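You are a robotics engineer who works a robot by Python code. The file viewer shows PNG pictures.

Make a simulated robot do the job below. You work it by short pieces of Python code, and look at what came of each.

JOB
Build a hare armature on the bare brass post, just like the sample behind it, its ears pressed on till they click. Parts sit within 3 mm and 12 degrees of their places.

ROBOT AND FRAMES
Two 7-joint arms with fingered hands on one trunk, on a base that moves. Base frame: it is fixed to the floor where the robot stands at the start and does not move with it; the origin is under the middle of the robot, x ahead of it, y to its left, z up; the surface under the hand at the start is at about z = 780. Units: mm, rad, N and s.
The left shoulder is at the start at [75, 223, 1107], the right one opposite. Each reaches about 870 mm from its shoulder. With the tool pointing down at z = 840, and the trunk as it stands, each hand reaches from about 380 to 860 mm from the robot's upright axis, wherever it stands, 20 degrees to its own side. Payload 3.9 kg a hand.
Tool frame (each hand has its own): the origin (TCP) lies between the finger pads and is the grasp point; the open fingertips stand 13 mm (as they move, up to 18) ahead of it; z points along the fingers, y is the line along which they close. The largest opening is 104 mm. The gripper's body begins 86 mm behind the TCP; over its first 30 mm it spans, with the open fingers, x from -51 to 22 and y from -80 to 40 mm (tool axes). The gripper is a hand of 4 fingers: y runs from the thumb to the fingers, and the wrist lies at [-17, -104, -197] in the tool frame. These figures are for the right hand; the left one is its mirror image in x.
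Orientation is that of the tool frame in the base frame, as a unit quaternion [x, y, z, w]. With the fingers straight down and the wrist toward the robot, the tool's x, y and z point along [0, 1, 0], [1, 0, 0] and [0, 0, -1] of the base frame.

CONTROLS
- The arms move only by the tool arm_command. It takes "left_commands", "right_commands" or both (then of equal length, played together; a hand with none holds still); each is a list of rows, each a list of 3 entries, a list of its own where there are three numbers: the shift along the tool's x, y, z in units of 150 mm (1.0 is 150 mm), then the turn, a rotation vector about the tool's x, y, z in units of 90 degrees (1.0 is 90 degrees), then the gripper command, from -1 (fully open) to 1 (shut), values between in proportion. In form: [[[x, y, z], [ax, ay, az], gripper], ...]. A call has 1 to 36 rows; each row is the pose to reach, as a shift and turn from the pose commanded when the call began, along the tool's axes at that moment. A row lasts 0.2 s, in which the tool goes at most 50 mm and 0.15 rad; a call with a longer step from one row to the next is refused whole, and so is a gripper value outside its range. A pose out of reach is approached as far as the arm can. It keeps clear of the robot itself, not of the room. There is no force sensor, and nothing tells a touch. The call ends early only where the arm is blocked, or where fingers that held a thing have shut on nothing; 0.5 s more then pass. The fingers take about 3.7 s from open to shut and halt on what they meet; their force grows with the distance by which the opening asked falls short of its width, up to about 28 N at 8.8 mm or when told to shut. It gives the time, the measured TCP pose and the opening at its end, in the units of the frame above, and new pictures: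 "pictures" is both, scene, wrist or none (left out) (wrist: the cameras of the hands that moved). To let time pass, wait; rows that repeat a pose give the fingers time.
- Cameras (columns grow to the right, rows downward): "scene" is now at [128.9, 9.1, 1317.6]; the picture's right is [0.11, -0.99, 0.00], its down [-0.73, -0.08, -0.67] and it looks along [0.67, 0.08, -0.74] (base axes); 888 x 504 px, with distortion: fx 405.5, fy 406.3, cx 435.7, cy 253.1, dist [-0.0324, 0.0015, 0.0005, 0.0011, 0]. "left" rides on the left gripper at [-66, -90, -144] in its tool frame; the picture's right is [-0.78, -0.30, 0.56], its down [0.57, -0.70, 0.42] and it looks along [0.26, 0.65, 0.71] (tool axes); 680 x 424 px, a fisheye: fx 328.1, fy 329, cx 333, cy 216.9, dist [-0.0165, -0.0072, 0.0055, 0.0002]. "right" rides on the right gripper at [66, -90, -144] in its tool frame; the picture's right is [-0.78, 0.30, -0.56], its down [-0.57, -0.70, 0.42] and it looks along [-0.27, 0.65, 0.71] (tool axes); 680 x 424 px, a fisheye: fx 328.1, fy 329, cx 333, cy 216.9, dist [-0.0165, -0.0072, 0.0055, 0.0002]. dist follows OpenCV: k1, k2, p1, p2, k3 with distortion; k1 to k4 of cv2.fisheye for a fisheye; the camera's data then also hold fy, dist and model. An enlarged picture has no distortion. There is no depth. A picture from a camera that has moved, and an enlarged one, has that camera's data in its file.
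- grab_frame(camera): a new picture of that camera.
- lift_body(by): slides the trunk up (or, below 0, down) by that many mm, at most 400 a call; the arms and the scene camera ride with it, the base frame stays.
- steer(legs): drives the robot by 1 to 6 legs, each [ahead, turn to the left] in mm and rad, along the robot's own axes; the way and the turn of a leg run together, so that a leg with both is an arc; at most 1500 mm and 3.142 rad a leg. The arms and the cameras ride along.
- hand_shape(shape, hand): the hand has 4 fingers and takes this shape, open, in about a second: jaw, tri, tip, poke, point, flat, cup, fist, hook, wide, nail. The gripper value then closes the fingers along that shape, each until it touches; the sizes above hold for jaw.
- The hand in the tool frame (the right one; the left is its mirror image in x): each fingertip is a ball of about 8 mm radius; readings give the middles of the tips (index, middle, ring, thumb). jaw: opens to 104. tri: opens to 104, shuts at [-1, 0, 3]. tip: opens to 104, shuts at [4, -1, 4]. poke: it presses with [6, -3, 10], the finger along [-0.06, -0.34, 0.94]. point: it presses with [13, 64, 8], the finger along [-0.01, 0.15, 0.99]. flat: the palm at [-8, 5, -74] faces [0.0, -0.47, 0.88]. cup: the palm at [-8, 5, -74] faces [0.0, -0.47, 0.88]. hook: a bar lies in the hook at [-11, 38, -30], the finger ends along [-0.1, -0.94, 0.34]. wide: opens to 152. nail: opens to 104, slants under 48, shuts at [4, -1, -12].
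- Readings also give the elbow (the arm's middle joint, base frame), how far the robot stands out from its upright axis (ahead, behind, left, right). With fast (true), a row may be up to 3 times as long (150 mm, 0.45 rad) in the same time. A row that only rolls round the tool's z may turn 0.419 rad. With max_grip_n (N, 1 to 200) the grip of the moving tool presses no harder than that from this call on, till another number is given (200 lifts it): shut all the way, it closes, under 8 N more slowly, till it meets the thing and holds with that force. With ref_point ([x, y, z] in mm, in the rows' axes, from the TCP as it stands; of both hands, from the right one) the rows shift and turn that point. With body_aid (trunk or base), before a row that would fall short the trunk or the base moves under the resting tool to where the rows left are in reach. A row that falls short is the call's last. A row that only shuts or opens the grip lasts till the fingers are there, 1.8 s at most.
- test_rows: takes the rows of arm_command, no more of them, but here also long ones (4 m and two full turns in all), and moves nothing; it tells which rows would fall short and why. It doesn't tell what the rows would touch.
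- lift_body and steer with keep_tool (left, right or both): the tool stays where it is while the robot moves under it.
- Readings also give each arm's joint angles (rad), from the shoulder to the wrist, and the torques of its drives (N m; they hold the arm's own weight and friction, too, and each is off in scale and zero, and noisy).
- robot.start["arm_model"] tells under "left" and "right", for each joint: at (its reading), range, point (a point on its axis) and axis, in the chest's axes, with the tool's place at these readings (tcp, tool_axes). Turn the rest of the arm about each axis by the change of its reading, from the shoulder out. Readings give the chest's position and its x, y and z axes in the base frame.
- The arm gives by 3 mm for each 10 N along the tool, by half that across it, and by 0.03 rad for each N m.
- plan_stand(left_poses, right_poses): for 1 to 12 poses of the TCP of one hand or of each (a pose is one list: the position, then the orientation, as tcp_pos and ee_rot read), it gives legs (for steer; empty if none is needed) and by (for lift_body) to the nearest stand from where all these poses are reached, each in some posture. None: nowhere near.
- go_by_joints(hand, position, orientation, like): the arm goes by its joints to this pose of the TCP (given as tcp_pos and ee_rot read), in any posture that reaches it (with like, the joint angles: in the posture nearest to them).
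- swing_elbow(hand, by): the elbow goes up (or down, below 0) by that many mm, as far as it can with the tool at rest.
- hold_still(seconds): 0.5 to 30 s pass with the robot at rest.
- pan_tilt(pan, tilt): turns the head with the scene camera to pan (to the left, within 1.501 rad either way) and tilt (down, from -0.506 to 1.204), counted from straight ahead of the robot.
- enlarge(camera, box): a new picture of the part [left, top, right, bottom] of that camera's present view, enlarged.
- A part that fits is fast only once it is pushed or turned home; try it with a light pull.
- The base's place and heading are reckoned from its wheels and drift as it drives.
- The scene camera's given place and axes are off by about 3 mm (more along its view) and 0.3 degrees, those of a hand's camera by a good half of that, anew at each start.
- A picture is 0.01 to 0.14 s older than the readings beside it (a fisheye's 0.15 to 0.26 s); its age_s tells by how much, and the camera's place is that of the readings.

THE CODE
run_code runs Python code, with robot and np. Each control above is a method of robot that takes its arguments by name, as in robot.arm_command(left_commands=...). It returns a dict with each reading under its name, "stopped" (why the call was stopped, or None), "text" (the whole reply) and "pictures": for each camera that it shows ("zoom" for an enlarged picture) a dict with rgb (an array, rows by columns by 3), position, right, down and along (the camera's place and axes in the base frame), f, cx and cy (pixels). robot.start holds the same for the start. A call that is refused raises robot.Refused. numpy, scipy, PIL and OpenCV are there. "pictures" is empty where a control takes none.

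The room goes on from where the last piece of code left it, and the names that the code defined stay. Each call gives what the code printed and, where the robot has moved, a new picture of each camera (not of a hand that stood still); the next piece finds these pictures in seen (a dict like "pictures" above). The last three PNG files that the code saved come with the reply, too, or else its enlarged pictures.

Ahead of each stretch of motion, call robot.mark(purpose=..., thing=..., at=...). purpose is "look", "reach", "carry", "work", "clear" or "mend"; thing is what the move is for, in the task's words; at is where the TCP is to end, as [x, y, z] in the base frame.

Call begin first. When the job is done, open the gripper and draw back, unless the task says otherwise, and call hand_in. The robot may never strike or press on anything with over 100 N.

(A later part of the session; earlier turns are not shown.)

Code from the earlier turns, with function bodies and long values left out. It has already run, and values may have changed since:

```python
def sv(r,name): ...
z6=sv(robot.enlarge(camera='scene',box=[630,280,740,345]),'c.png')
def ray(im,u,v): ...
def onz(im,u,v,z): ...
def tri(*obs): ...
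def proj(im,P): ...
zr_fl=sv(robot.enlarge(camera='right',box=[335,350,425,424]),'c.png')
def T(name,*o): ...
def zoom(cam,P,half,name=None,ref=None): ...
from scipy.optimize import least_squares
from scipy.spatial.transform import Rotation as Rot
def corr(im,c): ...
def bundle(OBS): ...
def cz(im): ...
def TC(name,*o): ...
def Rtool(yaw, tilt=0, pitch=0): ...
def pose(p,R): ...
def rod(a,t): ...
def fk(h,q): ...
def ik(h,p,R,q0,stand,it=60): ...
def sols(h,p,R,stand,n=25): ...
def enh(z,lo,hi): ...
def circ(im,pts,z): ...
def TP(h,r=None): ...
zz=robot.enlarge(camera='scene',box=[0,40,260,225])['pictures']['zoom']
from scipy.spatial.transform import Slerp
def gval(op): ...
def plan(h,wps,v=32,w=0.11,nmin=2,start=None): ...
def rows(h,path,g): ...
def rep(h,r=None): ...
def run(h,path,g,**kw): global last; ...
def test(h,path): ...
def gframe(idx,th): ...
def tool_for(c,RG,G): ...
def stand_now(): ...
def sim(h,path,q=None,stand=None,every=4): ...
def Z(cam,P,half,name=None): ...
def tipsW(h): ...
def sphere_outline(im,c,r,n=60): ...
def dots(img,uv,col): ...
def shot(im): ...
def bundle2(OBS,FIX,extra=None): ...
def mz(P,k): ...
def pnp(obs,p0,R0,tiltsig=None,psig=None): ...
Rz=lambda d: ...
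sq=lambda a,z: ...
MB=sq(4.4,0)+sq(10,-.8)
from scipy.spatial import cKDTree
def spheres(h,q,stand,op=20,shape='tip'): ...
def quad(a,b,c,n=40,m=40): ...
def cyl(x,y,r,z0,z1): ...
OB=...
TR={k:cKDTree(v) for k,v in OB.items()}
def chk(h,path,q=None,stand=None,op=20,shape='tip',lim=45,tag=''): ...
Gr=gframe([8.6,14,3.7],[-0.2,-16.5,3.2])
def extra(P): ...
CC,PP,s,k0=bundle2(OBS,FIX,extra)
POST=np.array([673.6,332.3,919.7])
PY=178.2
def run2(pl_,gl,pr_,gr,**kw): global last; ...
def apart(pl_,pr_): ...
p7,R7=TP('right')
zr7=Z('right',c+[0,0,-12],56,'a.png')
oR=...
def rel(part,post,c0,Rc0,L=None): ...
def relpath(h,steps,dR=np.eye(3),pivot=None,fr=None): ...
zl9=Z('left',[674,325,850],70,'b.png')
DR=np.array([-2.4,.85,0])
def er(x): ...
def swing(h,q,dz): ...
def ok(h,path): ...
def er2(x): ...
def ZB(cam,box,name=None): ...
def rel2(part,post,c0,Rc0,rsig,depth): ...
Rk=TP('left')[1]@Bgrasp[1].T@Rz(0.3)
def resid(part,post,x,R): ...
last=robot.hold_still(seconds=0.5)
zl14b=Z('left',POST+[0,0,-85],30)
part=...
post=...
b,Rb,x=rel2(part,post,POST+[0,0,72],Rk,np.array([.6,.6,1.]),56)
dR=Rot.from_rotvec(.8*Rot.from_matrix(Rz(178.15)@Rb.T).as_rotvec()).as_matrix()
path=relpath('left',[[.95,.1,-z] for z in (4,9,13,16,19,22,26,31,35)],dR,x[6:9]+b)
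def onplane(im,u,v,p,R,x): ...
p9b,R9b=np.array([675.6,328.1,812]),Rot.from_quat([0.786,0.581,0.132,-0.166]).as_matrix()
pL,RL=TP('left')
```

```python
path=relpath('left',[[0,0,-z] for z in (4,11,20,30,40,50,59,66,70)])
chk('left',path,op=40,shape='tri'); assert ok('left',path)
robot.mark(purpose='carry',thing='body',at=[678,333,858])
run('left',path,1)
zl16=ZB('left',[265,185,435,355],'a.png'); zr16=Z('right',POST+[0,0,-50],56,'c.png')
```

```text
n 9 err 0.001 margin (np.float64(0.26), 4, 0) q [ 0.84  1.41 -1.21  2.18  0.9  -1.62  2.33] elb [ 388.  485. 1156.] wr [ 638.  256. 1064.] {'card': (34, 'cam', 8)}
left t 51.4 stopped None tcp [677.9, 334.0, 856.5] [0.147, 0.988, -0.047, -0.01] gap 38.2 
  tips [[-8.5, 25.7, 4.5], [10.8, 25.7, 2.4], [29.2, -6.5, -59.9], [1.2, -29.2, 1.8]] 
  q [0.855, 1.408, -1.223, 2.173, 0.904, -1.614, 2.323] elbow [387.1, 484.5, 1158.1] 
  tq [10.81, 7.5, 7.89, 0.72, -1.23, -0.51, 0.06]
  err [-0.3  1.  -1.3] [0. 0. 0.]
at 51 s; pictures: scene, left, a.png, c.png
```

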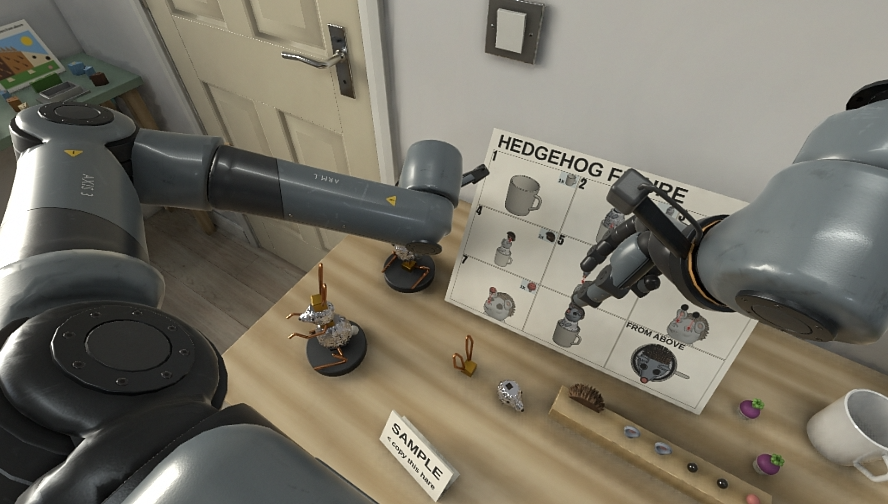

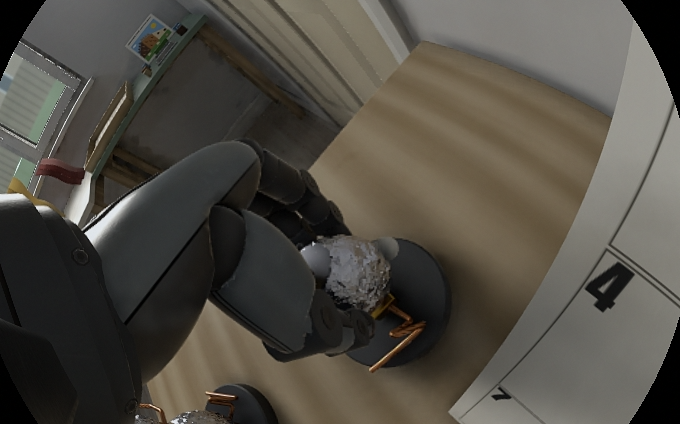

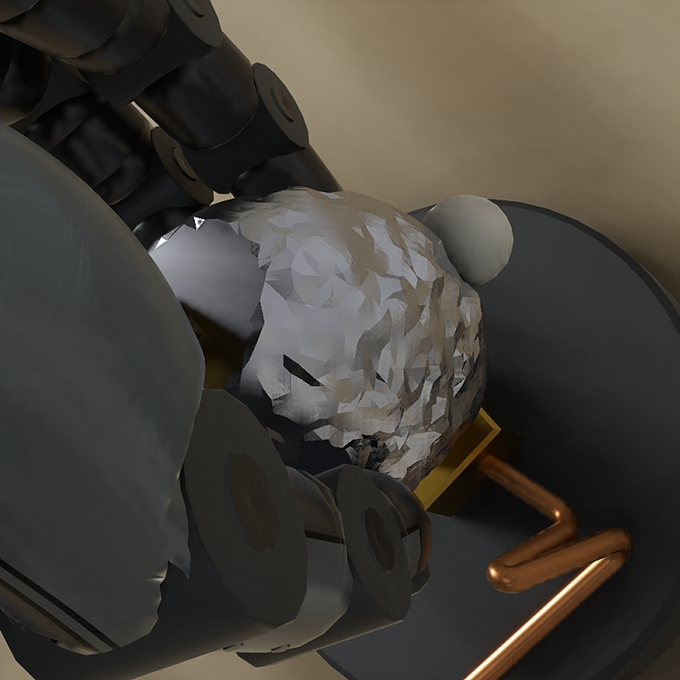

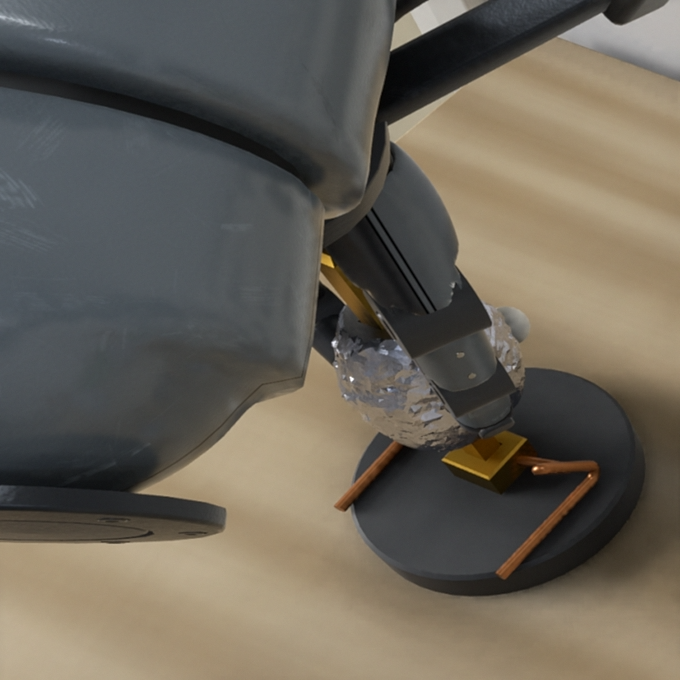

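```python
st=stand_now(); qr=np.array(last['right_joint angles']); print(qr)
FLp=mz(PP,'FL')+DR; Hp=mz(PP,'H')+DR; print(FLp,Hp)
f=tool_for([FLp[0],FLp[1],791],Rtool(78,14,1.5),Gr); fup=(f[0]+[0,0,190],f[1])
qf,e,pts=ik('right',*fup,[0.7,1.3,-.7,2.0,1.5,-1.2,-1.2],st,200); print(qf,e,pts[3])
def seq(qf):
    q=chk('right',plan('right',[f],start=fup),qf,op=32,tag='FL pick')
    a=tool_for(POST+[0,0,22],Rtool(-2,14,1.5),Gr)
    q=chk('right',plan('right',[(f[0]+[0,0,120],f[1]),([560,-150,990],Rz(-15)@f[1]),([640,220,985],Rz(-70)@f[1]),a],start=f),q,tag='FL carry')
    q=chk('right',plan('right',[(a[0]-[0,0,68],a[1])],start=a),q,tag='FL low')
    H=np.array([555,76,799.]);R1=Rtool(154,0,-5)
    q=chk('right',plan('right',[(a[0]+[0,-20,30],a[1]),([590,130,960],Rtool(80)),(H+[0,0,90],R1),(H,R1)],start=a),q,op=44,tag='H pick')
    hp=(POST+[0,0,30],Rz(-66)@R1)
    q=chk('right',plan('right',[(H+[10,20,140],Rz(-20)@R1),hp],start=(H,R1)),q,op=30,tag='H carry')
    q=chk('right',[(hp[0]-[0,0,55],hp[1])],q,op=30,tag='H low')
    E=np.array([561,145,793.]);R2=Rtool(177,-20,0)
    q=chk('right',plan('right',[(E+[20,0,150],R2),(E,R2)],start=hp),q,op=30,tag='E pick')
    q=chk('right',plan('right',[(E+[10,10,130],R2),(POST+[0,0,20],Rz(-89)@R2)],start=(E,R2)),q,op=18,tag='E place')
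seq(qf)
```

```text
[ 1.5   1.1  -1.15  2.21 -1.88  1.2  -1.42]
[ 529.02 -309.2   793.98] [556.38  78.42 811.92]
[ 0.35  2.3  -0.52  2.25  2.8  -0.92 -1.04] 0.0006492378942312218 [ 245.3  -446.67 1351.88]
FL pick n 8 err 0.001 margin (np.float64(0.08), 5, 0) q [ 0.03  1.73 -0.56  2.17  2.07 -0.72 -0.84] elb [ 279. -510. 1197.] wr [ 547. -418.  988.] {'strip': (3, 'index', 7)}
FL carry n 28 err 1.329 margin (np.float64(0.03), 2, 11) q [-1.12  2.54  1.46  2.32  1.03 -1.02  2.57] elb [ 387. -384. 1360.] wr [ 542.  -83. 1260.] {'hedge': (44, 'index', 1), 'strip': (10, 'index', 0)}
FL low n 5 err 1.408 margin (np.float64(0.03), 2, 0) q [-1.12  2.54  1.26  2.48  1.06 -0.75  2.27] elb [ 418. -399. 1311.] wr [ 506.  -91. 1167.] {}
H pick n 34 err 1.618 margin (np.float64(0.03), 2, 0) q [-1.12  2.54  1.13  2.37  2.55 -0.69 -1.8 ] elb [ 418. -398. 1312.] wr [ 545. -146. 1104.] {}
H carry n 16 err 1.039 margin (np.float64(0.03), 2, 0) q [-1.12  2.54  1.33  2.42  1.58 -0.17  0.16] elb [ 417. -396. 1315.] wr [ 537.  -86. 1200.] {}
H low n 1 err 1.098 margin (np.float64(0.03), 2, 0) q [-1.12  2.54  1.24  2.45  1.54 -0.14  0.19] elb [ 418. -398. 1313.] wr [ 534.  -96. 1173.] {}
E pick n 22 err 1.195 margin (np.float64(0.03), 2, 0) q [-1.12  2.54  1.24  2.48  2.37 -0.61 -2.03] elb [ 418. -398. 1312.] wr [ 539. -149. 1098.] {}
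E place n 21 err 1.036 margin (np.float64(0.03), 2, 0) q [-1.12  2.54  1.3   2.43  1.17 -0.27  0.34] elb [ 418. -397. 1313.] wr [ 521.  -83. 1195.] {}
at 51 s; pictures: none, as the robot has not moved
```

```python
print('strip bot',TC('',(z6,17,123),(zr_fl,201,207))+DR, onz(cz(z6),72,32,820)+DR)
for uv,xx in (((189,470),20),((266,525),18),((97,300),12),((419,266),14),((437,400),11)): print(onplane(zl9,*uv,p9b,R9b,xx))
_sph2=spheres
def spheres(h,q,stand,op=20,shape='tip'):
    S=[s for s in _sph2(h,q,stand,op,shape) if s[2] not in('palm','index')]
    x,y,th,z=stand; Rb=rod([0,0,1],th); p,R,pts,ax=fk(h,q); p=Rb@p+[x,y,z];R=Rb@R; m=1 if h=='right' else -1
    W=lambda v:p+R@(np.array(v,float)*[m,1,1])
    def cap(A,B,r,n,tag):
        for t in np.linspace(0,1,n): S.append((A+(B-A)*t,r,tag))
    for xx,yy in ((11,30),(-10,30),(-31,25)): cap(W([xx,-35,-112]),W([xx,yy,-76]),12,6,'palm')
    cap(W([11,30,-74]),W([10,27+op*.25,-32]),10,4,'index'); cap(W([10,27+op*.25,-32]),W([9,8+op/2,4]),8.5,5,'index')
    return S
OB['strip']=np.r_[quad([558,14,820],[561,-266,820],[593,14,820],120,12),quad([561,-266,783],[561,-266,820],[596,-266,783],12,12),quad([561,-266,783],[561,-266,820],[558,14,783],12,100),cyl(575,-30,22,820,840)];TR['strip']=cKDTree(OB['strip'])
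for ti,pi in ((20,1.5),(15,1.5),(10,1.5)):
    f=tool_for([FLp[0],FLp[1],791],Rtool(78,ti,pi),Gr); a=tool_for(POST+[0,0,22],Rtool(-2,ti,pi),Gr)
    qf,e,pts=ik('right',*f,[1.33,1.76,-2.07,1.82,2.6,-1.01,-1.62],st,200)
    q=chk('right',[f],qf,op=30,tag='FL pick %d'%ti)
    q=chk('right',plan('right',[(f[0]+[0,0,120],f[1]),([590,-150,990],Rz(-15)@f[1]),([640,220,985],Rz(-70)@f[1]),a],start=f),q,tag='FL carry')
    q=chk('right',plan('right',[(a[0]-[0,0,68],a[1])],start=a),q,tag='FL low')
```

```text
[ 560.35 -269.12  788.65] [10.37, 10.37]
strip bot [ 557.95 -268.27  788.65] [ 548.96 -257.83  820.  ]
[ 20.    28.16 -35.03]
[ 18.    19.82 -10.74]
[ 12.    27.18 -79.38]
[ 14.   -38.53 -49.39]
[ 11.   -29.24 -17.14]
FL pick 20 n 1 err 0.000 margin (np.float64(0.45), 4, 0) q [ 1.46  1.7  -2.09  2.07  2.39 -0.67 -1.04] elb [ 344. -492. 1245.] wr [ 567. -423.  983.] {'hedge': (45, 'index', 0), 'strip': (4, 'index', 0)}
FL carry n 28 err 0.002 margin (np.float64(0.03), 3, 13) q [ 2.08 -0.11 -1.82  1.29  1.43 -1.02  2.38] elb [ 494.  -43. 1266.] wr [ 569.  275. 1134.] {'hedge': (43, 'index', 0), 'strip': (10, 'index', 0)}
FL low n 5 err 0.000 margin (np.float64(0.19), 2, 4) q [ 1.98 -0.21 -1.93  1.21  1.36 -0.95  2.45] elb [ 493.  -30. 1226.] wr [ 569.  275. 1066.] {'card': (24, 'fing', 4), 'sample': (44, 'wrist', 4)}
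FL pick 15 n 1 err 0.000 margin (np.float64(0.37), 4, 0) q [ 1.46  1.76 -2.1   2.14  2.31 -0.59 -1.03] elb [ 327. -495. 1248.] wr [ 551. -419.  987.] {'strip': (6, 'index', 0)}
FL carry n 28 err 0.032 margin (np.float64(0.03), 3, 11) q [ 2.16 -0.19 -1.86  1.18  1.6  -1.04  2.27] elb [ 474.  -21. 1271.] wr [ 569.  292. 1138.] {'hedge': (44, 'index', 1), 'strip': (11, 'index', 0)}
FL low n 5 err 0.000 margin (np.float64(0.1), 2, 4) q [ 2.05 -0.3  -1.97  1.1   1.55 -0.97  2.33] elb [ 472.   -8. 1229.] wr [ 569.  292. 1070.] {'card': (27, 'fing', 4), 'sample': (35, 'wrist', 4)}
FL pick 10 n 1 err 0.001 margin (np.float64(0.3), 4, 0) q [ 1.44  1.82 -2.1   2.21  2.22 -0.5  -1.02] elb [ 310. -497. 1250.] wr [ 534. -415.  991.] {'strip': (8, 'index', 0)}
FL carry n 28 err 0.412 margin (np.float64(0.03), 3, 7) q [ 2.19 -0.28 -1.88  1.05  1.73 -1.1   2.14] elb [ 457.   -2. 1263.] wr [ 570.  309. 1141.] {'hedge': (44, 'index', 1), 'strip': (13, 'index', 0)}
FL low n 5 err 0.000 margin (np.float64(0.03), 2, 3) q [ 2.01 -0.37 -1.94  0.97  1.59 -1.08  2.19] elb [ 463.    3. 1212.] wr [ 570.  309. 1073.] {'card': (31, 'fing', 4), 'sample': (29, 'wrist', 4)}
at 51 s; pictures: none, as the robot has not moved
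```

```python
p,R=TP('left'); LG=([745,505,950],Rtool(-75,0,12))
path=[(p,R)]+plan('left',[(p+[0,0,50],R),(p+[2,6,105],Rz(-6)@R),([715,430,985],Rtool(0,0,9)),LG],v=30,w=.13)
chk('left',path,op=56,shape='tri'); assert ok('left',path)
robot.mark(purpose='clear',thing='body',at=LG[0])
run('left',path,gval(56))
zs17=Z('scene',[668,332,860],36,'a.png'); zr17=Z('right',[668,332,860],56,'b.png')
```

```text
n 26 err 0.000 margin (np.float64(0.21), 4, 6) q [ 1.03  1.41 -0.99  1.16  2.05 -1.46 -1.35] elb [ 406.  477. 1190.] wr [ 745.  569. 1164.] {'card': (33, 'cam', 0)}
left t 58.0 stopped None tcp [745.6, 504.2, 950.9] [0.986, 0.129, -0.016, -0.105] gap 55.0 
  tips [[-9.6, 36.4, 4.5], [10.5, 36.0, 3.4], [30.6, -7.0, -54.4], [0.1, -36.3, 2.9]] 
  q [1.014, 1.396, -0.949, 1.155, 2.023, -1.48, -1.344] elbow [405.9, 476.0, 1187.0] 
  tq [14.17, 10.38, 7.74, -0.01, -0.32, 0.09, 0.07]
  err [ 0.6 -0.8  0.9] [ 0.12  0.3  -0.07]
at 58 s; pictures: scene, left, a.png, b.png
```

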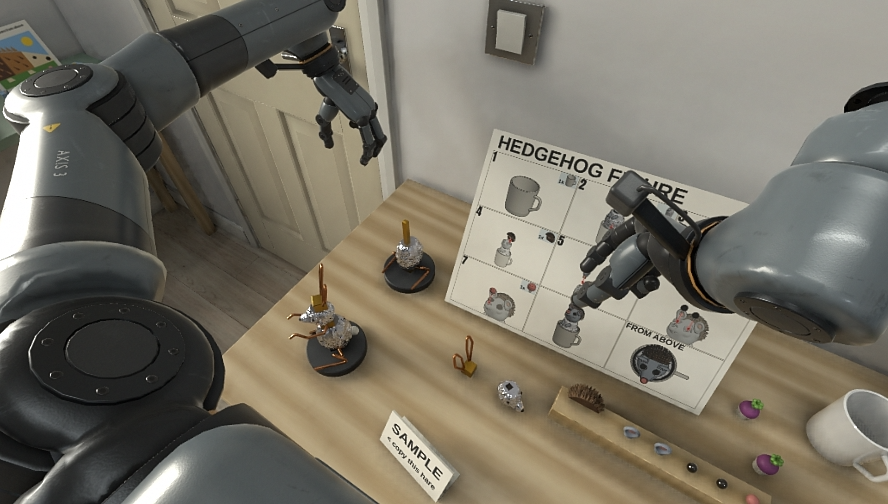

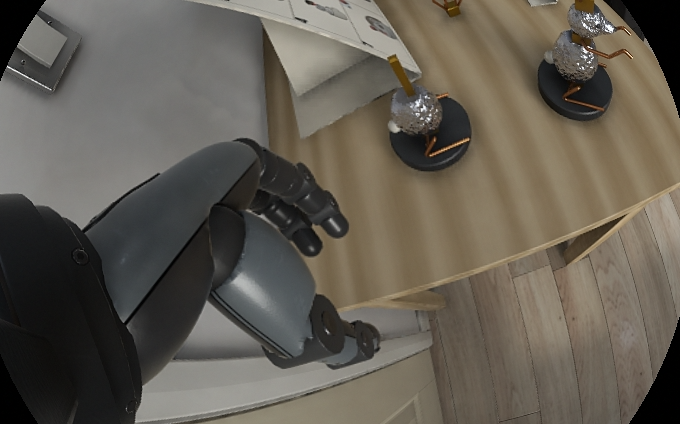

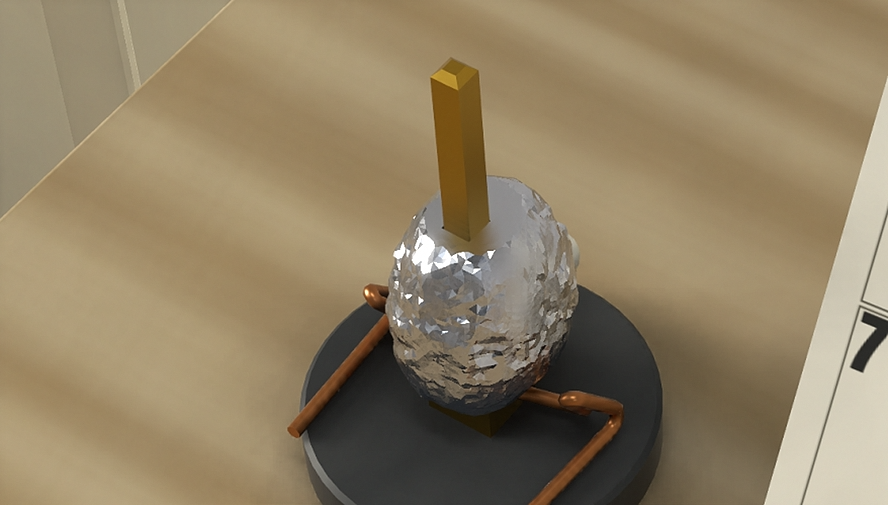

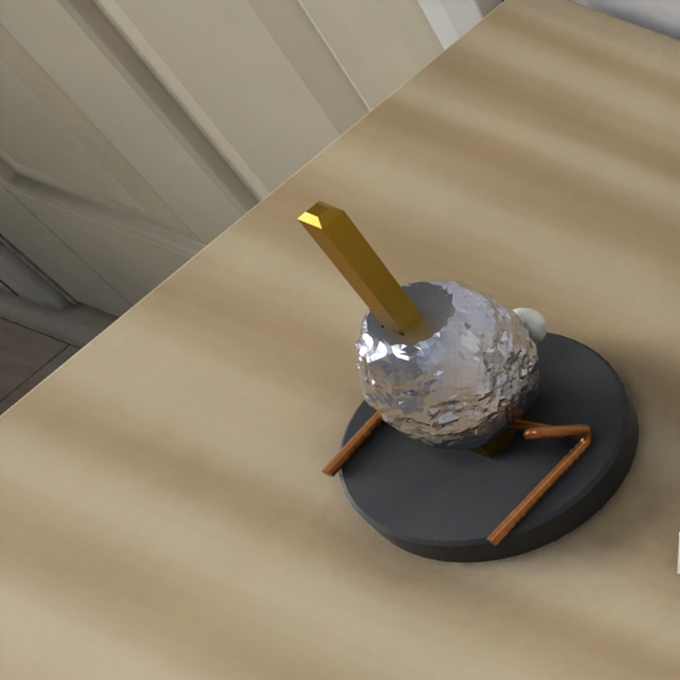

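```python
def zon(im,uv0,uv1,z0=916.7):
    a=onz(cz(im),*uv0,z0); f=least_squares(lambda t:proj(cz(im),a+[0,0,t[0]])[0]-uv1,[0.]); print('top',a,'dz',f.x,f.fun); return f.x[0]
zon(zs17,(457,91),(469,240))
TI=20
f=tool_for([FLp[0],FLp[1],791],Rtool(78,TI,1.5),Gr)
qr=np.array(last['right_joint angles']); st=stand_now()
for up in (140,200):
  for seed in ([1.46,1.7,-2.09,2.07,2.39,-.67,-1.04],[.7,1.7,-1.2,2.07,2.2,-.8,-.9]):
    fup=(f[0]+[0,-10,up],f[1]); qf,e,pts=ik('right',*fup,seed,st,200); print(up,qf,e,pts[3])
    out=[]
    for t in np.linspace(0,1,9):
        q=qr+(qf-qr)*t; S=spheres('right',q,st,32); C=np.array([s[0] for s in S]); r=np.array([s[1] for s in S])
        dm=min((round((T_.query(C)[0]-r).min()),k) for k,T_ in TR.items()); out.append(((fk('right',q)[0]+[st[0],st[1],st[3]]).round().tolist(),dm))
    print('   ',out)
```

```text
top [669.63 328.39 916.7 ] dz [-51.16] [-0.06  0.01]
140 [ 1.82  2.05 -2.07  2.23  2.3  -1.06 -0.79] 7.016182019848374e-05 [ 249.76 -497.81 1259.07]
    [([599.0, 38.0, 1040.0], (150, 'card')), ([531.0, 65.0, 1070.0], (206, 'strip')), ([540.0, 87.0, 1152.0], (227, 'card')), ([633.0, 62.0, 1228.0], (207, 'card')), ([756.0, -37.0, 1244.0], (143, 'wall')), ([826.0, -187.0, 1179.0], (75, 'wall')), ([793.0, -317.0, 1063.0], (99, 'card')), ([673.0, -364.0, 960.0], (60, 'mug')), ([534.0, -320.0, 933.0], (101, 'hedge'))]
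140 [ 0.82  2.03 -1.06  2.22  2.47 -1.   -0.86] 2.3565333350333193e-05 [ 260.45 -490.79 1282.94]
    [([599.0, 38.0, 1040.0], (150, 'card')), ([529.0, 69.0, 1084.0], (213, 'card')), ([542.0, 82.0, 1182.0], (235, 'card')), ([640.0, 41.0, 1257.0], (215, 'wall')), ([762.0, -62.0, 1253.0], (139, 'wall')), ([825.0, -196.0, 1163.0], (75, 'wall')), ([787.0, -306.0, 1037.0], (88, 'card')), ([669.0, -348.0, 944.0], (49, 'mug')), ([534.0, -320.0, 933.0], (101, 'hedge'))]
200 [ 1.9   2.13 -1.96  2.25  2.34 -1.22 -0.69] 0.000861821644994108 [ 229.09 -496.64 1254.06]
    [([599.0, 38.0, 1040.0], (150, 'card')), ([534.0, 69.0, 1082.0], (210, 'card')), ([546.0, 90.0, 1177.0], (234, 'card')), ([641.0, 57.0, 1268.0], (226, 'card')), ([761.0, -54.0, 1296.0], (136, 'wall')), ([826.0, -210.0, 1237.0], (74, 'wall')), ([789.0, -336.0, 1122.0], (114, 'wall')), ([671.0, -371.0, 1018.0], (118, 'mug')), ([534.0, -320.0, 993.0], (134, 'hedge'))]
200 [ 0.9   2.11 -0.99  2.22  2.57 -1.12 -0.82] 0.0003896480834716141 [ 240.41 -482.53 1299.43]
    [([599.0, 38.0, 1040.0], (150, 'card')), ([531.0, 71.0, 1095.0], (216, 'card')), ([549.0, 81.0, 1203.0], (241, 'card')), ([650.0, 32.0, 1288.0], (217, 'wall')), ([770.0, -82.0, 1291.0], (129, 'wall')), ([828.0, -222.0, 1206.0], (74, 'wall')), ([785.0, -328.0, 1085.0], (119, 'wall')), ([666.0, -358.0, 998.0], (100, 'mug')), ([534.0, -320.0, 993.0], (134, 'hedge'))]
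at 58 s; pictures: none, as the robot has not moved
```

```python
fup=(f[0]+[0,5,200],f[1]); qf,e,pts=ik('right',*fup,[1.3,2.0,-1.4,2.2,2.45,-1.15,-.75],st,200); print(qf,e)
robot.mark(purpose='reach',thing='forelegs',at=[float(v) for v in f[0]])
ps=pose(*fup)
try:
    last=robot.go_by_joints(hand='right',position=ps[:3],orientation=ps[3:],like=[float(v) for v in qf]); print(last['text'])
except robot.Refused as ex: print('refused',ex)
```

```text
[ 1.32  2.09 -1.38  2.28  2.46 -1.13 -0.72] 1.2319152490281897e-05
time_s: 63.8
left_tcp_pos: [745.7, 504.1, 950.7]
left_ee_rot: [0.986, 0.131, -0.016, -0.106]
left_finger_gap: 55.0
left_shape: tri
left_fingertips: [[-9.6, 36.4, 4.5], [10.5, 36.0, 3.4], [30.6, -7.0, -54.4], [0.1, -36.3, 2.9]]
left_joint angles: [1.014, 1.396, -0.951, 1.157, 2.021, -1.48, -1.339]
left_joint torques: [13.78, 11.02, 7.9, -0.07, -0.22, 0.09, 0.0]
left_elbow: [405.6, 473.3, 1184.5]
right_tcp_pos: [535.0, -305.0, 992.3]
right_ee_rot: [0.236, 0.956, -0.01, -0.172]
right_finger_gap: 32.3
right_shape: tip
right_fingertips: [[9.8, 23.1, 4.1], [-10.8, -3.5, -46.3], [-30.4, -7.1, -53.9], [0.0, -24.7, 2.2]]
right_joint angles: [1.279, 2.093, -1.339, 2.276, 2.471, -1.129, -0.731]
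right_joint torques: [5.7, 4.59, 6.92, -2.52, -0.07, 0.06, 0.05]
right_elbow: [235.9, -489.5, 1280.1]
trunk travel left (down, up): [-621.0, 319.0]
robot x, y, heading: [178.8, 1.0, 0.001]
stands out: [625.0, 235.0, 612.0, 565.0]
chest position: [180.8, 0.5, 1168.5]
chest axes: [[1.0, 0.0002, -0.0001], [-0.0002, 1.0, 0.0], [0.0001, 0.0, 1.0]]
head pan, tilt: [0.548, 0.852]
at 64 s; pictures: scene, right
```

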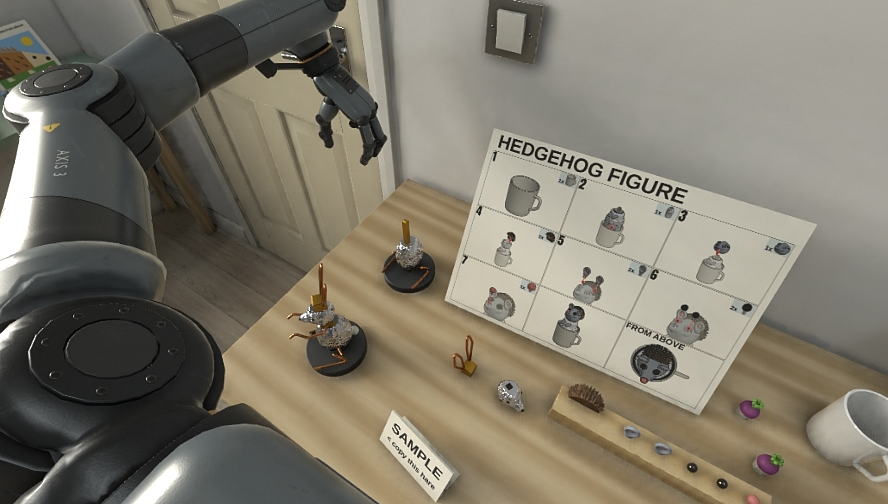

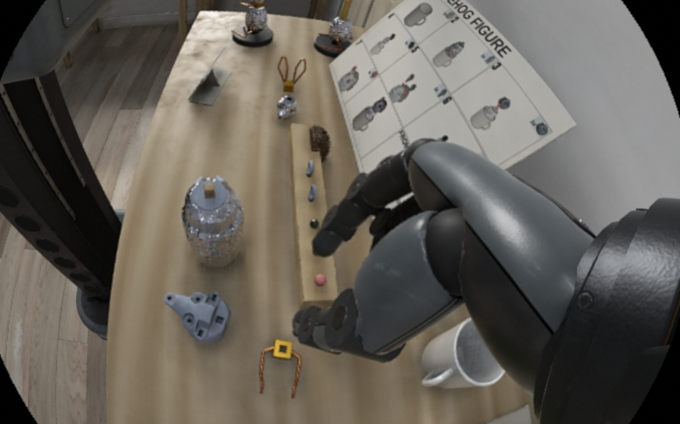

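```python
zr18=Z('right',FLp+[10,5,0],66,'a.png'); img=zr18['rgb'].copy()
print(proj(cz(zr18),[PP['FL h%d'%i]+DR for i in (1,2,3,4)]+[PP['FL toe1']+DR,PP['FL toe2']+DR]))
```

```text
[[343.5  302.79]
 [338.92 340.69]
 [305.14 336.62]
 [312.51 302.34]
 [354.83 571.45]
 [208.6  557.85]]
at 64 s; pictures: a.png
```

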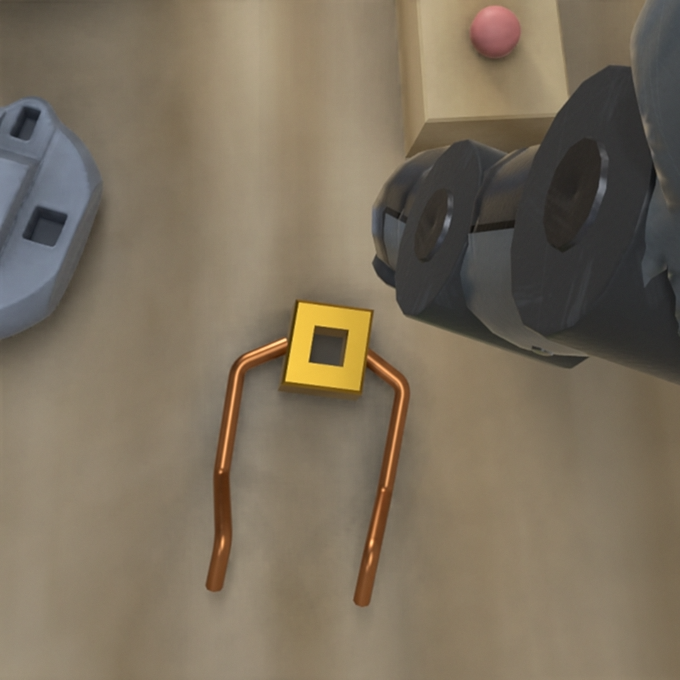

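```python
Q=np.array([onz(cz(zr18),u,v,792.6) for u,v in [(296,300),(375,310),(362,394),(281,384)]]);print(Q.mean(0),np.linalg.norm(Q-np.roll(Q,1,0),axis=1))
t1,t2=onz(cz(zr18),361,602,791),onz(cz(zr18),213,587,791); print(t1,t2,np.degrees(np.arctan2(*(t1-t2)[1::-1]))+90)
print('strip',onz(cz(zr18),407,157,781.3),[onz(cz(zr18),426,120,z) for z in (810,815,820)],onz(cz(zr18),566,118,815))
FLp=np.r_[Q.mean(0)[:2],793.3]
pre=tool_for([FLp[0],FLp[1],818],Rtool(78,TI,1.5),Gr)
path=plan('right',[pre],v=30); q=chk('right',path,op=32); print(ok('right',path))
f=tool_for([FLp[0],FLp[1],790],Rtool(78,TI,1.5),Gr); a=tool_for(POST+[0,0,22],Rtool(-2,TI,1.5),Gr)
car=plan('right',[(f[0]+[0,0,120],f[1]),([590,-150,990],Rz(-15)@f[1]),([640,220,985],Rz(-70)@f[1]),a],start=f,v=45,w=.15)
print(ok('right',path+[f]+car+[(a[0]-[0,0,35],a[1]),(a[0]-[0,0,68],a[1])]))
```

```text
[ 529.83 -315.13  792.6 ] [19.62 20.24 19.76 20.08]
[ 534.81 -370.64  791.  ] [ 501.53 -363.3   791.  ] 77.57406685985403
strip [ 555.2  -266.25  781.3 ] [array([ 555.78, -264.49,  810.  ]), array([ 554.79, -265.95,  815.  ]), array([ 553.79, -267.42,  820.  ])] [ 592.62 -267.53  815.  ]
 n 8 err 0.000 margin (np.float64(0.24), 4, 0) q [ 1.04  1.8  -1.57  2.12  2.3  -0.78 -0.94] elb [ 311. -501. 1239.] wr [ 568. -428. 1010.] {'strip': (20, 'index', 7)}
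True
True
at 64 s; pictures: scene
```

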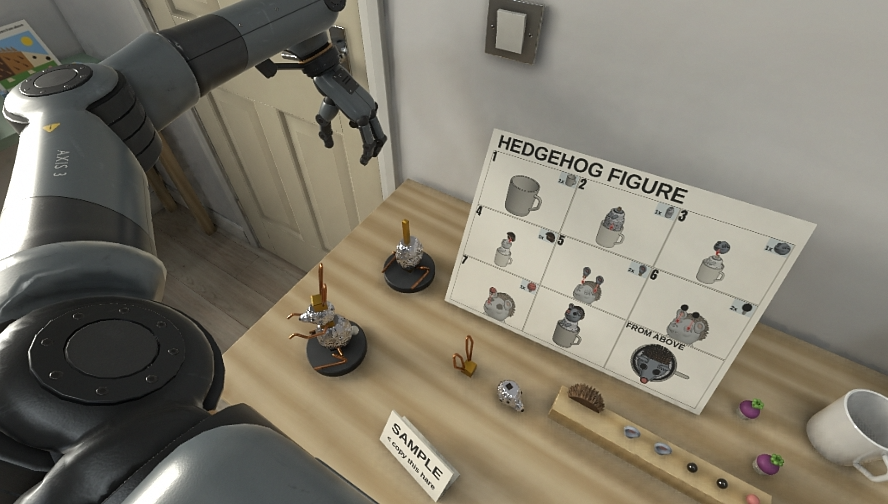

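```python
def soft(path):
    (p1,R1_),(p2,R2_)=path[-2],path[-1]; sl=Slerp([0,1],Rot.from_matrix([R1_,R2_]))
    return path[:-1]+[(p1+(p2-p1)*.85,sl(.85).as_matrix()),path[-1]]
OB['strip']=np.r_[quad([557,14,816],[555,-266,816],[595,14,816],120,12),quad([555,-266,783],[555,-266,816],[593,-266,783],12,12),quad([555,-266,783],[555,-266,816],[557,14,783],12,100),cyl(577,-30,20,816,840)];TR['strip']=cKDTree(OB['strip'])
pre=tool_for([FLp[0],FLp[1],812],Rtool(77.6,TI,1.5),Gr)
path=soft(plan('right',[pre],v=30)); chk('right',path+[f],op=32)
run('right',path,gval(32))
zr19=Z('right',FLp+[0,-5,0],70,'a.png')
```

```text
n 10 err 0.000 margin (np.float64(0.24), 4, 0) q [ 1.    1.74 -1.59  2.07  2.29 -0.73 -0.97] elb [ 325. -501. 1226.] wr [ 568. -428.  982.] {'strip': (7, 'index', 9)}
right t 65.8 stopped None tcp [533.6, -317.4, 813.5] [0.242, 0.955, -0.01, -0.173] gap 32.3 
  tips [[9.8, 23.1, 4.1], [-10.8, -3.5, -46.3], [-30.4, -7.1, -53.9], [0.0, -24.7, 2.2]] 
  q [0.99, 1.796, -1.531, 2.117, 2.3, -0.766, -0.939] elbow [312.0, -503.0, 1233.2] 
  tq [7.46, 7.47, 6.53, -0.27, -0.01, 0.05, 0.11]
  err [-1.42 -1.2  -0.24] [ 0.06 -0.07 -0.06]
at 66 s; pictures: scene, right, a.png
```

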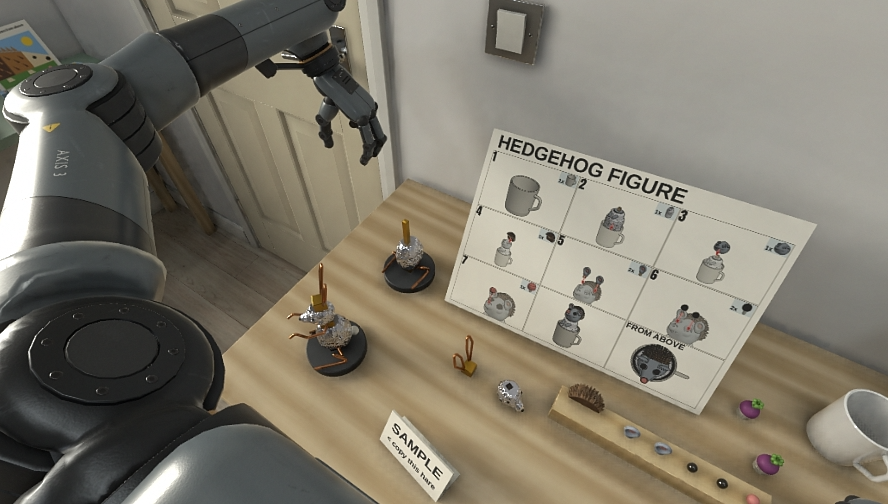

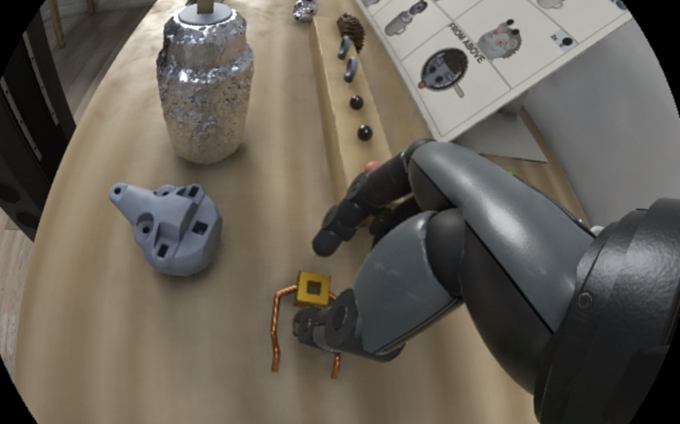

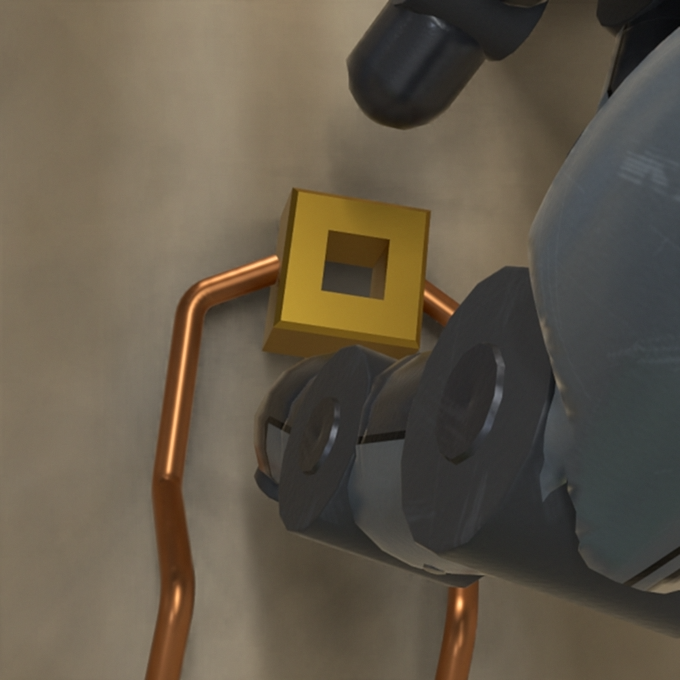

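```python
OFF={'right':np.array([66.3,-89.5,-143.6]),'left':np.array([-66.3,-89.5,-143.6])}
def toolcam(im):
    p,R=TP(im['cam']); return im['position']-R@OFF[im['cam']],R
pb,Rb=pnp([(zr19,MB+[[10,-10,-11.2]],[(329,229.5),(390,239),(383,299),(321,290.5),(293,188),(431,210),(419,348),(274,328),(263,349)])],FLp,Rz(-102.4),tiltsig=.15)
pc,Rc=toolcam(zr19); print('tcp by cam',pc,TP('right')[0])
# reference: pinch middle against the block while the hind legs were held
pb7,Rb7=pnp(oR,POST+[0,0,24],Rz(PY)); pc7=zr7['position']-R7@OFF['right']
print('HL ref tips',(np.array([[8.6,14,3.7],[-.2,-17.3,3]])@R7.T+pc7-pb7)@Rb7)
print('now tips',(np.array([[8.6,14,3.7],[-.2,-17.3,3]])@Rc.T+pc-pb)@Rb)
```

```text
pos [ 531.25 -313.95  793.28] yaw -102.22 axis lean deg [-0.04 -0.02] rms 0.77 sd [0.13 0.17 0.54] [0.14 0.14 0.17]
tcp by cam [ 535.09 -317.57  814.35] [ 533.6 -317.4  813.5]
pos [675.02 330.57 943.9 ] yaw 178.38 axis lean deg [-0.22 -0.79] rms 1.00 sd [0.08 0.03 0.2 ] [0.43 0.36 0.13]
HL ref tips [[-16.88  -0.44  -3.57]
 [ 15.63  -0.09  -2.93]]
now tips [[-13.1   -0.84  18.95]
 [ 19.41  -0.83  19.98]]
at 66 s; pictures: none, as the robot has not moved
```

```python
dv=Rb@[-3.4,.7,0]
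path=relpath('right',[[dv[0]*k,dv[1]*k,-z] for k,z in ((.6,4),(1,11),(1,17),(1,21),(1,22.6))])
chk('right',path,op=30)
run('right',path,[gval(32)]*3+[gval(28)]*2,max_grip_n=8)
zr20=Z('right',FLp+[0,-5,0],70,'a.png')
```

```text
n 5 err 0.000 margin (np.float64(0.4), 4, 0) q [ 0.96  1.74 -1.55  2.08  2.28 -0.72 -0.95] elb [ 324. -501. 1224.] wr [ 567. -427.  981.] {'strip': (6, 'index', 4)}
right t 67.3 stopped None tcp [535.3, -312.5, 792.8] [0.242, 0.954, -0.013, -0.176] gap 27.1 
  tips [[7.9, 19.6, 4.0], [-10.8, -3.5, -46.3], [-30.4, -7.1, -53.9], [-0.3, -21.2, 3.1]] 
  q [0.962, 1.737, -1.539, 2.08, 2.276, -0.733, -0.937] elbow [321.1, -500.7, 1222.3] 
  tq [6.74, 7.55, 5.72, -0.75, -0.13, 0.08, -0.06]
  err [0.3  1.73 1.9 ] [-0.25  0.43  0.03]
at 67 s; pictures: scene, right, a.png
```

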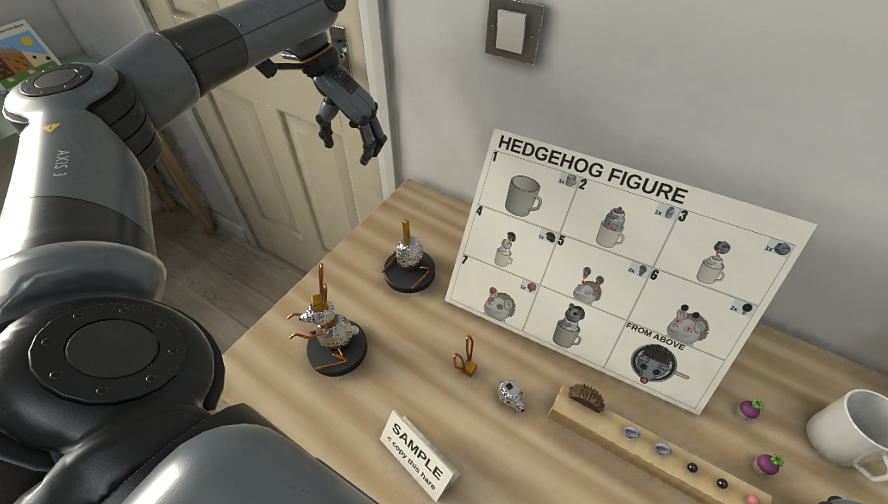

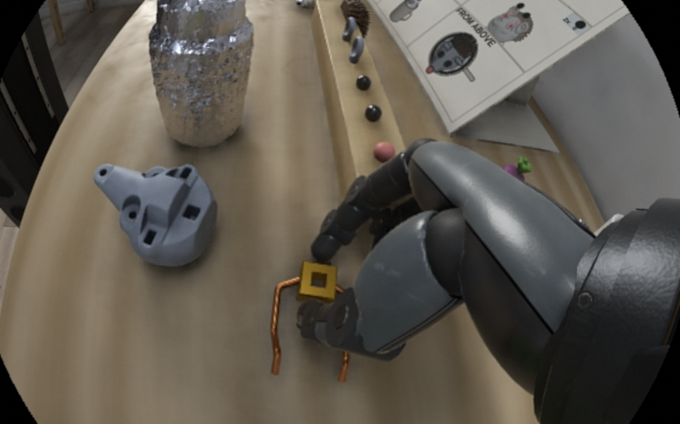

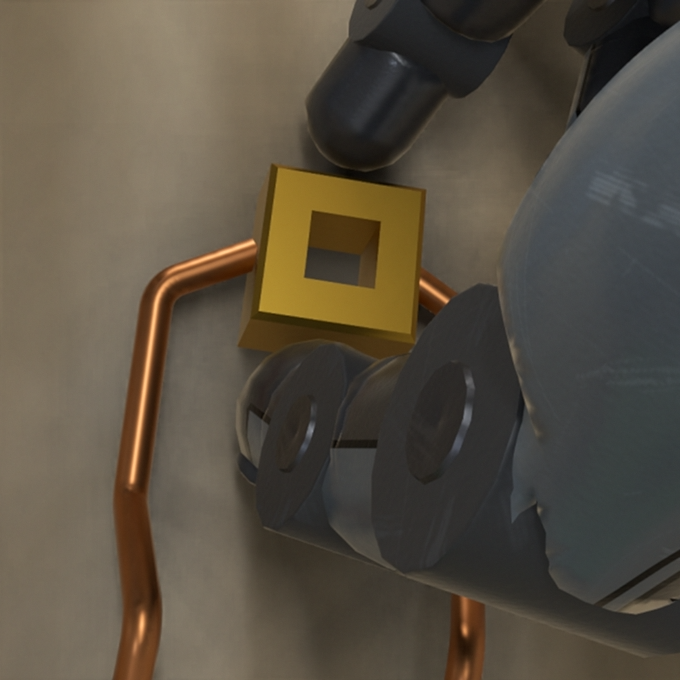

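```python
pb,Rb=pnp([(zr20,MB+[[10,-10,-11.2]],[(312,210),(381,221),(373.5,289),(303.5,278.5),(272,163),(427,189),(416,344),(251,320),(238,346)])],FLp,Rz(-102.4),tiltsig=.15)
pc,Rc=toolcam(zr20); tt=(np.array([[8.6,14,3.7],[-.2,-17.3,3]])@Rc.T+pc-pb)@Rb; print(tt)
assert tt[:,2].max()<-1.8 and abs(tt[:,1]).max()<2
g=TP('right'); run('right',[g,g],1,max_grip_n=8)
BOXR=[245,245,390,390]
zr21=ZB('right',BOXR,'a.png'); FLgrasp=TP('right')
```

```text
pos [ 530.11 -312.73  794.19] yaw -102.29 axis lean deg [-0.04 -0.02] rms 0.87 sd [0.1  0.15 0.42] [0.14 0.14 0.16]
[[-16.34   0.51  -4.53]
 [ 16.16   0.58  -3.31]]
right t 68.8 stopped None tcp [535.2, -312.7, 792.6] [0.242, 0.954, -0.013, -0.176] gap 16.4 
  tips [[8.7, 14.5, 3.8], [-10.8, -2.0, -52.1], [-30.5, -7.5, -61.4], [-1.6, -16.5, 2.1]] 
  q [0.962, 1.737, -1.541, 2.08, 2.274, -0.733, -0.935] elbow [321.1, -500.7, 1222.3] 
  tq [7.65, 7.94, 5.73, -0.55, -0.22, -0.05, -0.02]
  err [-0.1 -0.2 -0.2] [0. 0. 0.]
at 69 s; pictures: scene, right, a.png
```

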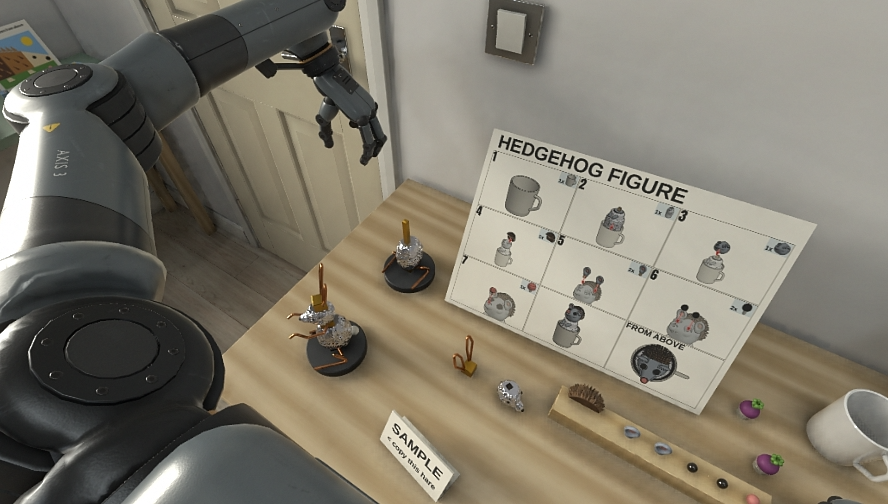

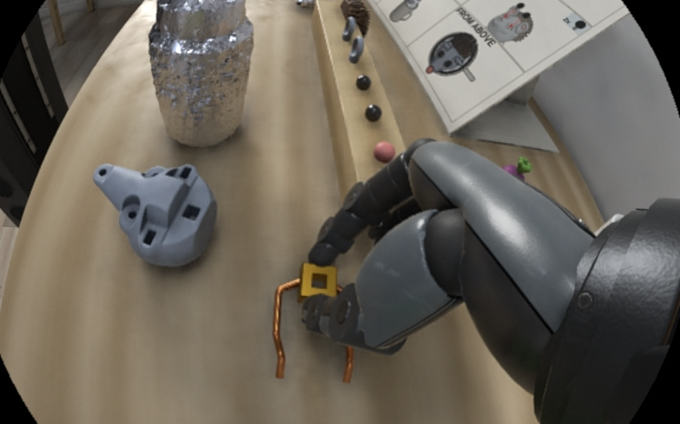

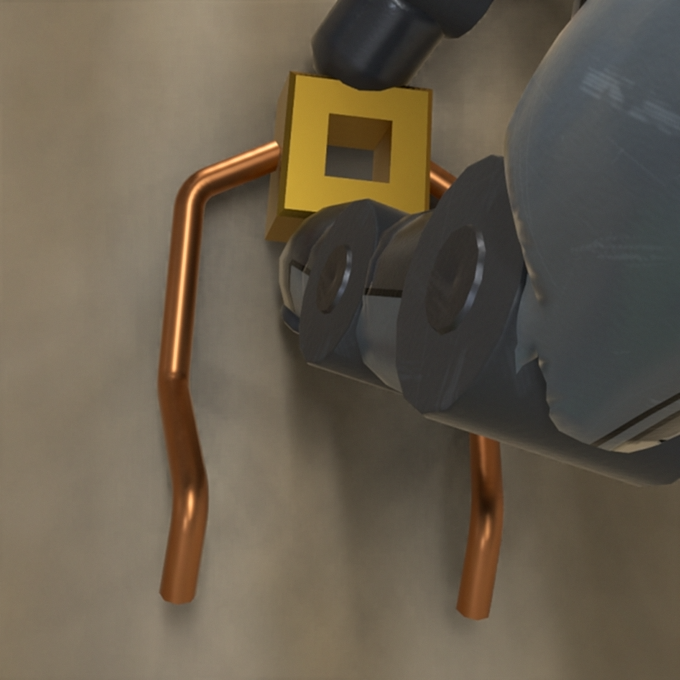

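```python
PAWS=[[53.1,-17.05,-1.8],[53.1,17.05,-1.8]]
M7=sq(4.4,0)+[[-10,-10,-.8],[-10,10,-.8],[10,-10,-.8]]
pb,Rb=pnp([(zr21,M7+PAWS,[(329,113),(393,120.5),(389,183),(324,176),(291,71),(432,89),(279,215),(177,598),(473,614)])],FLp,Rz(-100),tiltsig=.5)
pc,Rc=toolcam(zr21); inh=(Rc.T@(pb-pc),Rc.T@Rb); print(inh[0])
POST=np.array([674.2,332.3,919.7])
goal=tool_for(POST+[0,0,24],Rz(PY),inh); p,R=TP('right')
path=soft([(p+[0,0,4],R),(p+[0,-.5,13],R)]+plan('right',[(p+[0,0,110],R),([590,-150,985],Rz(-17)@R),([640,220,985],Rz(-72)@R),goal],start=(p+[0,-.5,13],R),v=36,w=.12))
chk('right',path); assert apart([TP('left')],path)>40; assert ok('right',path+[(goal[0]-[0,0,35],goal[1]),(goal[0]-[0,0,66],goal[1])])
robot.mark(purpose='carry',thing='forelegs',at=[675,327,880])
run('right',path,1)
zr22=ZB('right',BOXR,'a.png'); zl22=Z('left',POST+[-15,0,10],50,'b.png'); zs22=Z('scene',POST+[-15,0,0],24,'c.png')
```

```text
pos [ 530.02 -313.68  794.53] yaw -100.04 axis lean deg [ 0.62 -0.89] rms 1.30 sd [0.05 0.05 0.17] [0.3  0.39 0.08]
[ 5.66 -3.19 -0.61]
 n 28 err 0.001 margin (np.float64(0.03), 4, 12) q [ 1.37 -0.25 -1.22  1.14  0.61 -1.54  2.06] elb [ 501.  -62. 1099.] wr [ 572.  280. 1133.] {'hedge': (45, 'index', 3), 'strip': (9, 'index', 0)}
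apart (85, 26, 'fore', 'cam')
right t 75.0 stopped None tcp [676.8, 326.5, 939.6] [0.81, 0.561, 0.097, -0.14] gap 16.7 
  tips [[8.7, 14.5, 3.8], [-10.8, -2.7, -55.5], [-29.8, -4.5, -63.1], [0.6, -17.8, 2.4]] 
  q [1.658, -0.133, -1.471, 1.208, 0.983, -1.368, 2.243] elbow [517.2, -66.9, 1166.9] 
  tq [12.99, 5.56, 7.66, -0.76, -1.41, -0.05, 0.08]
  err [ 1.58  0.04 -1.38] [ 0.03 -0.06 -0.23]
at 75 s; pictures: scene, right, a.png, b.png, c.png
```

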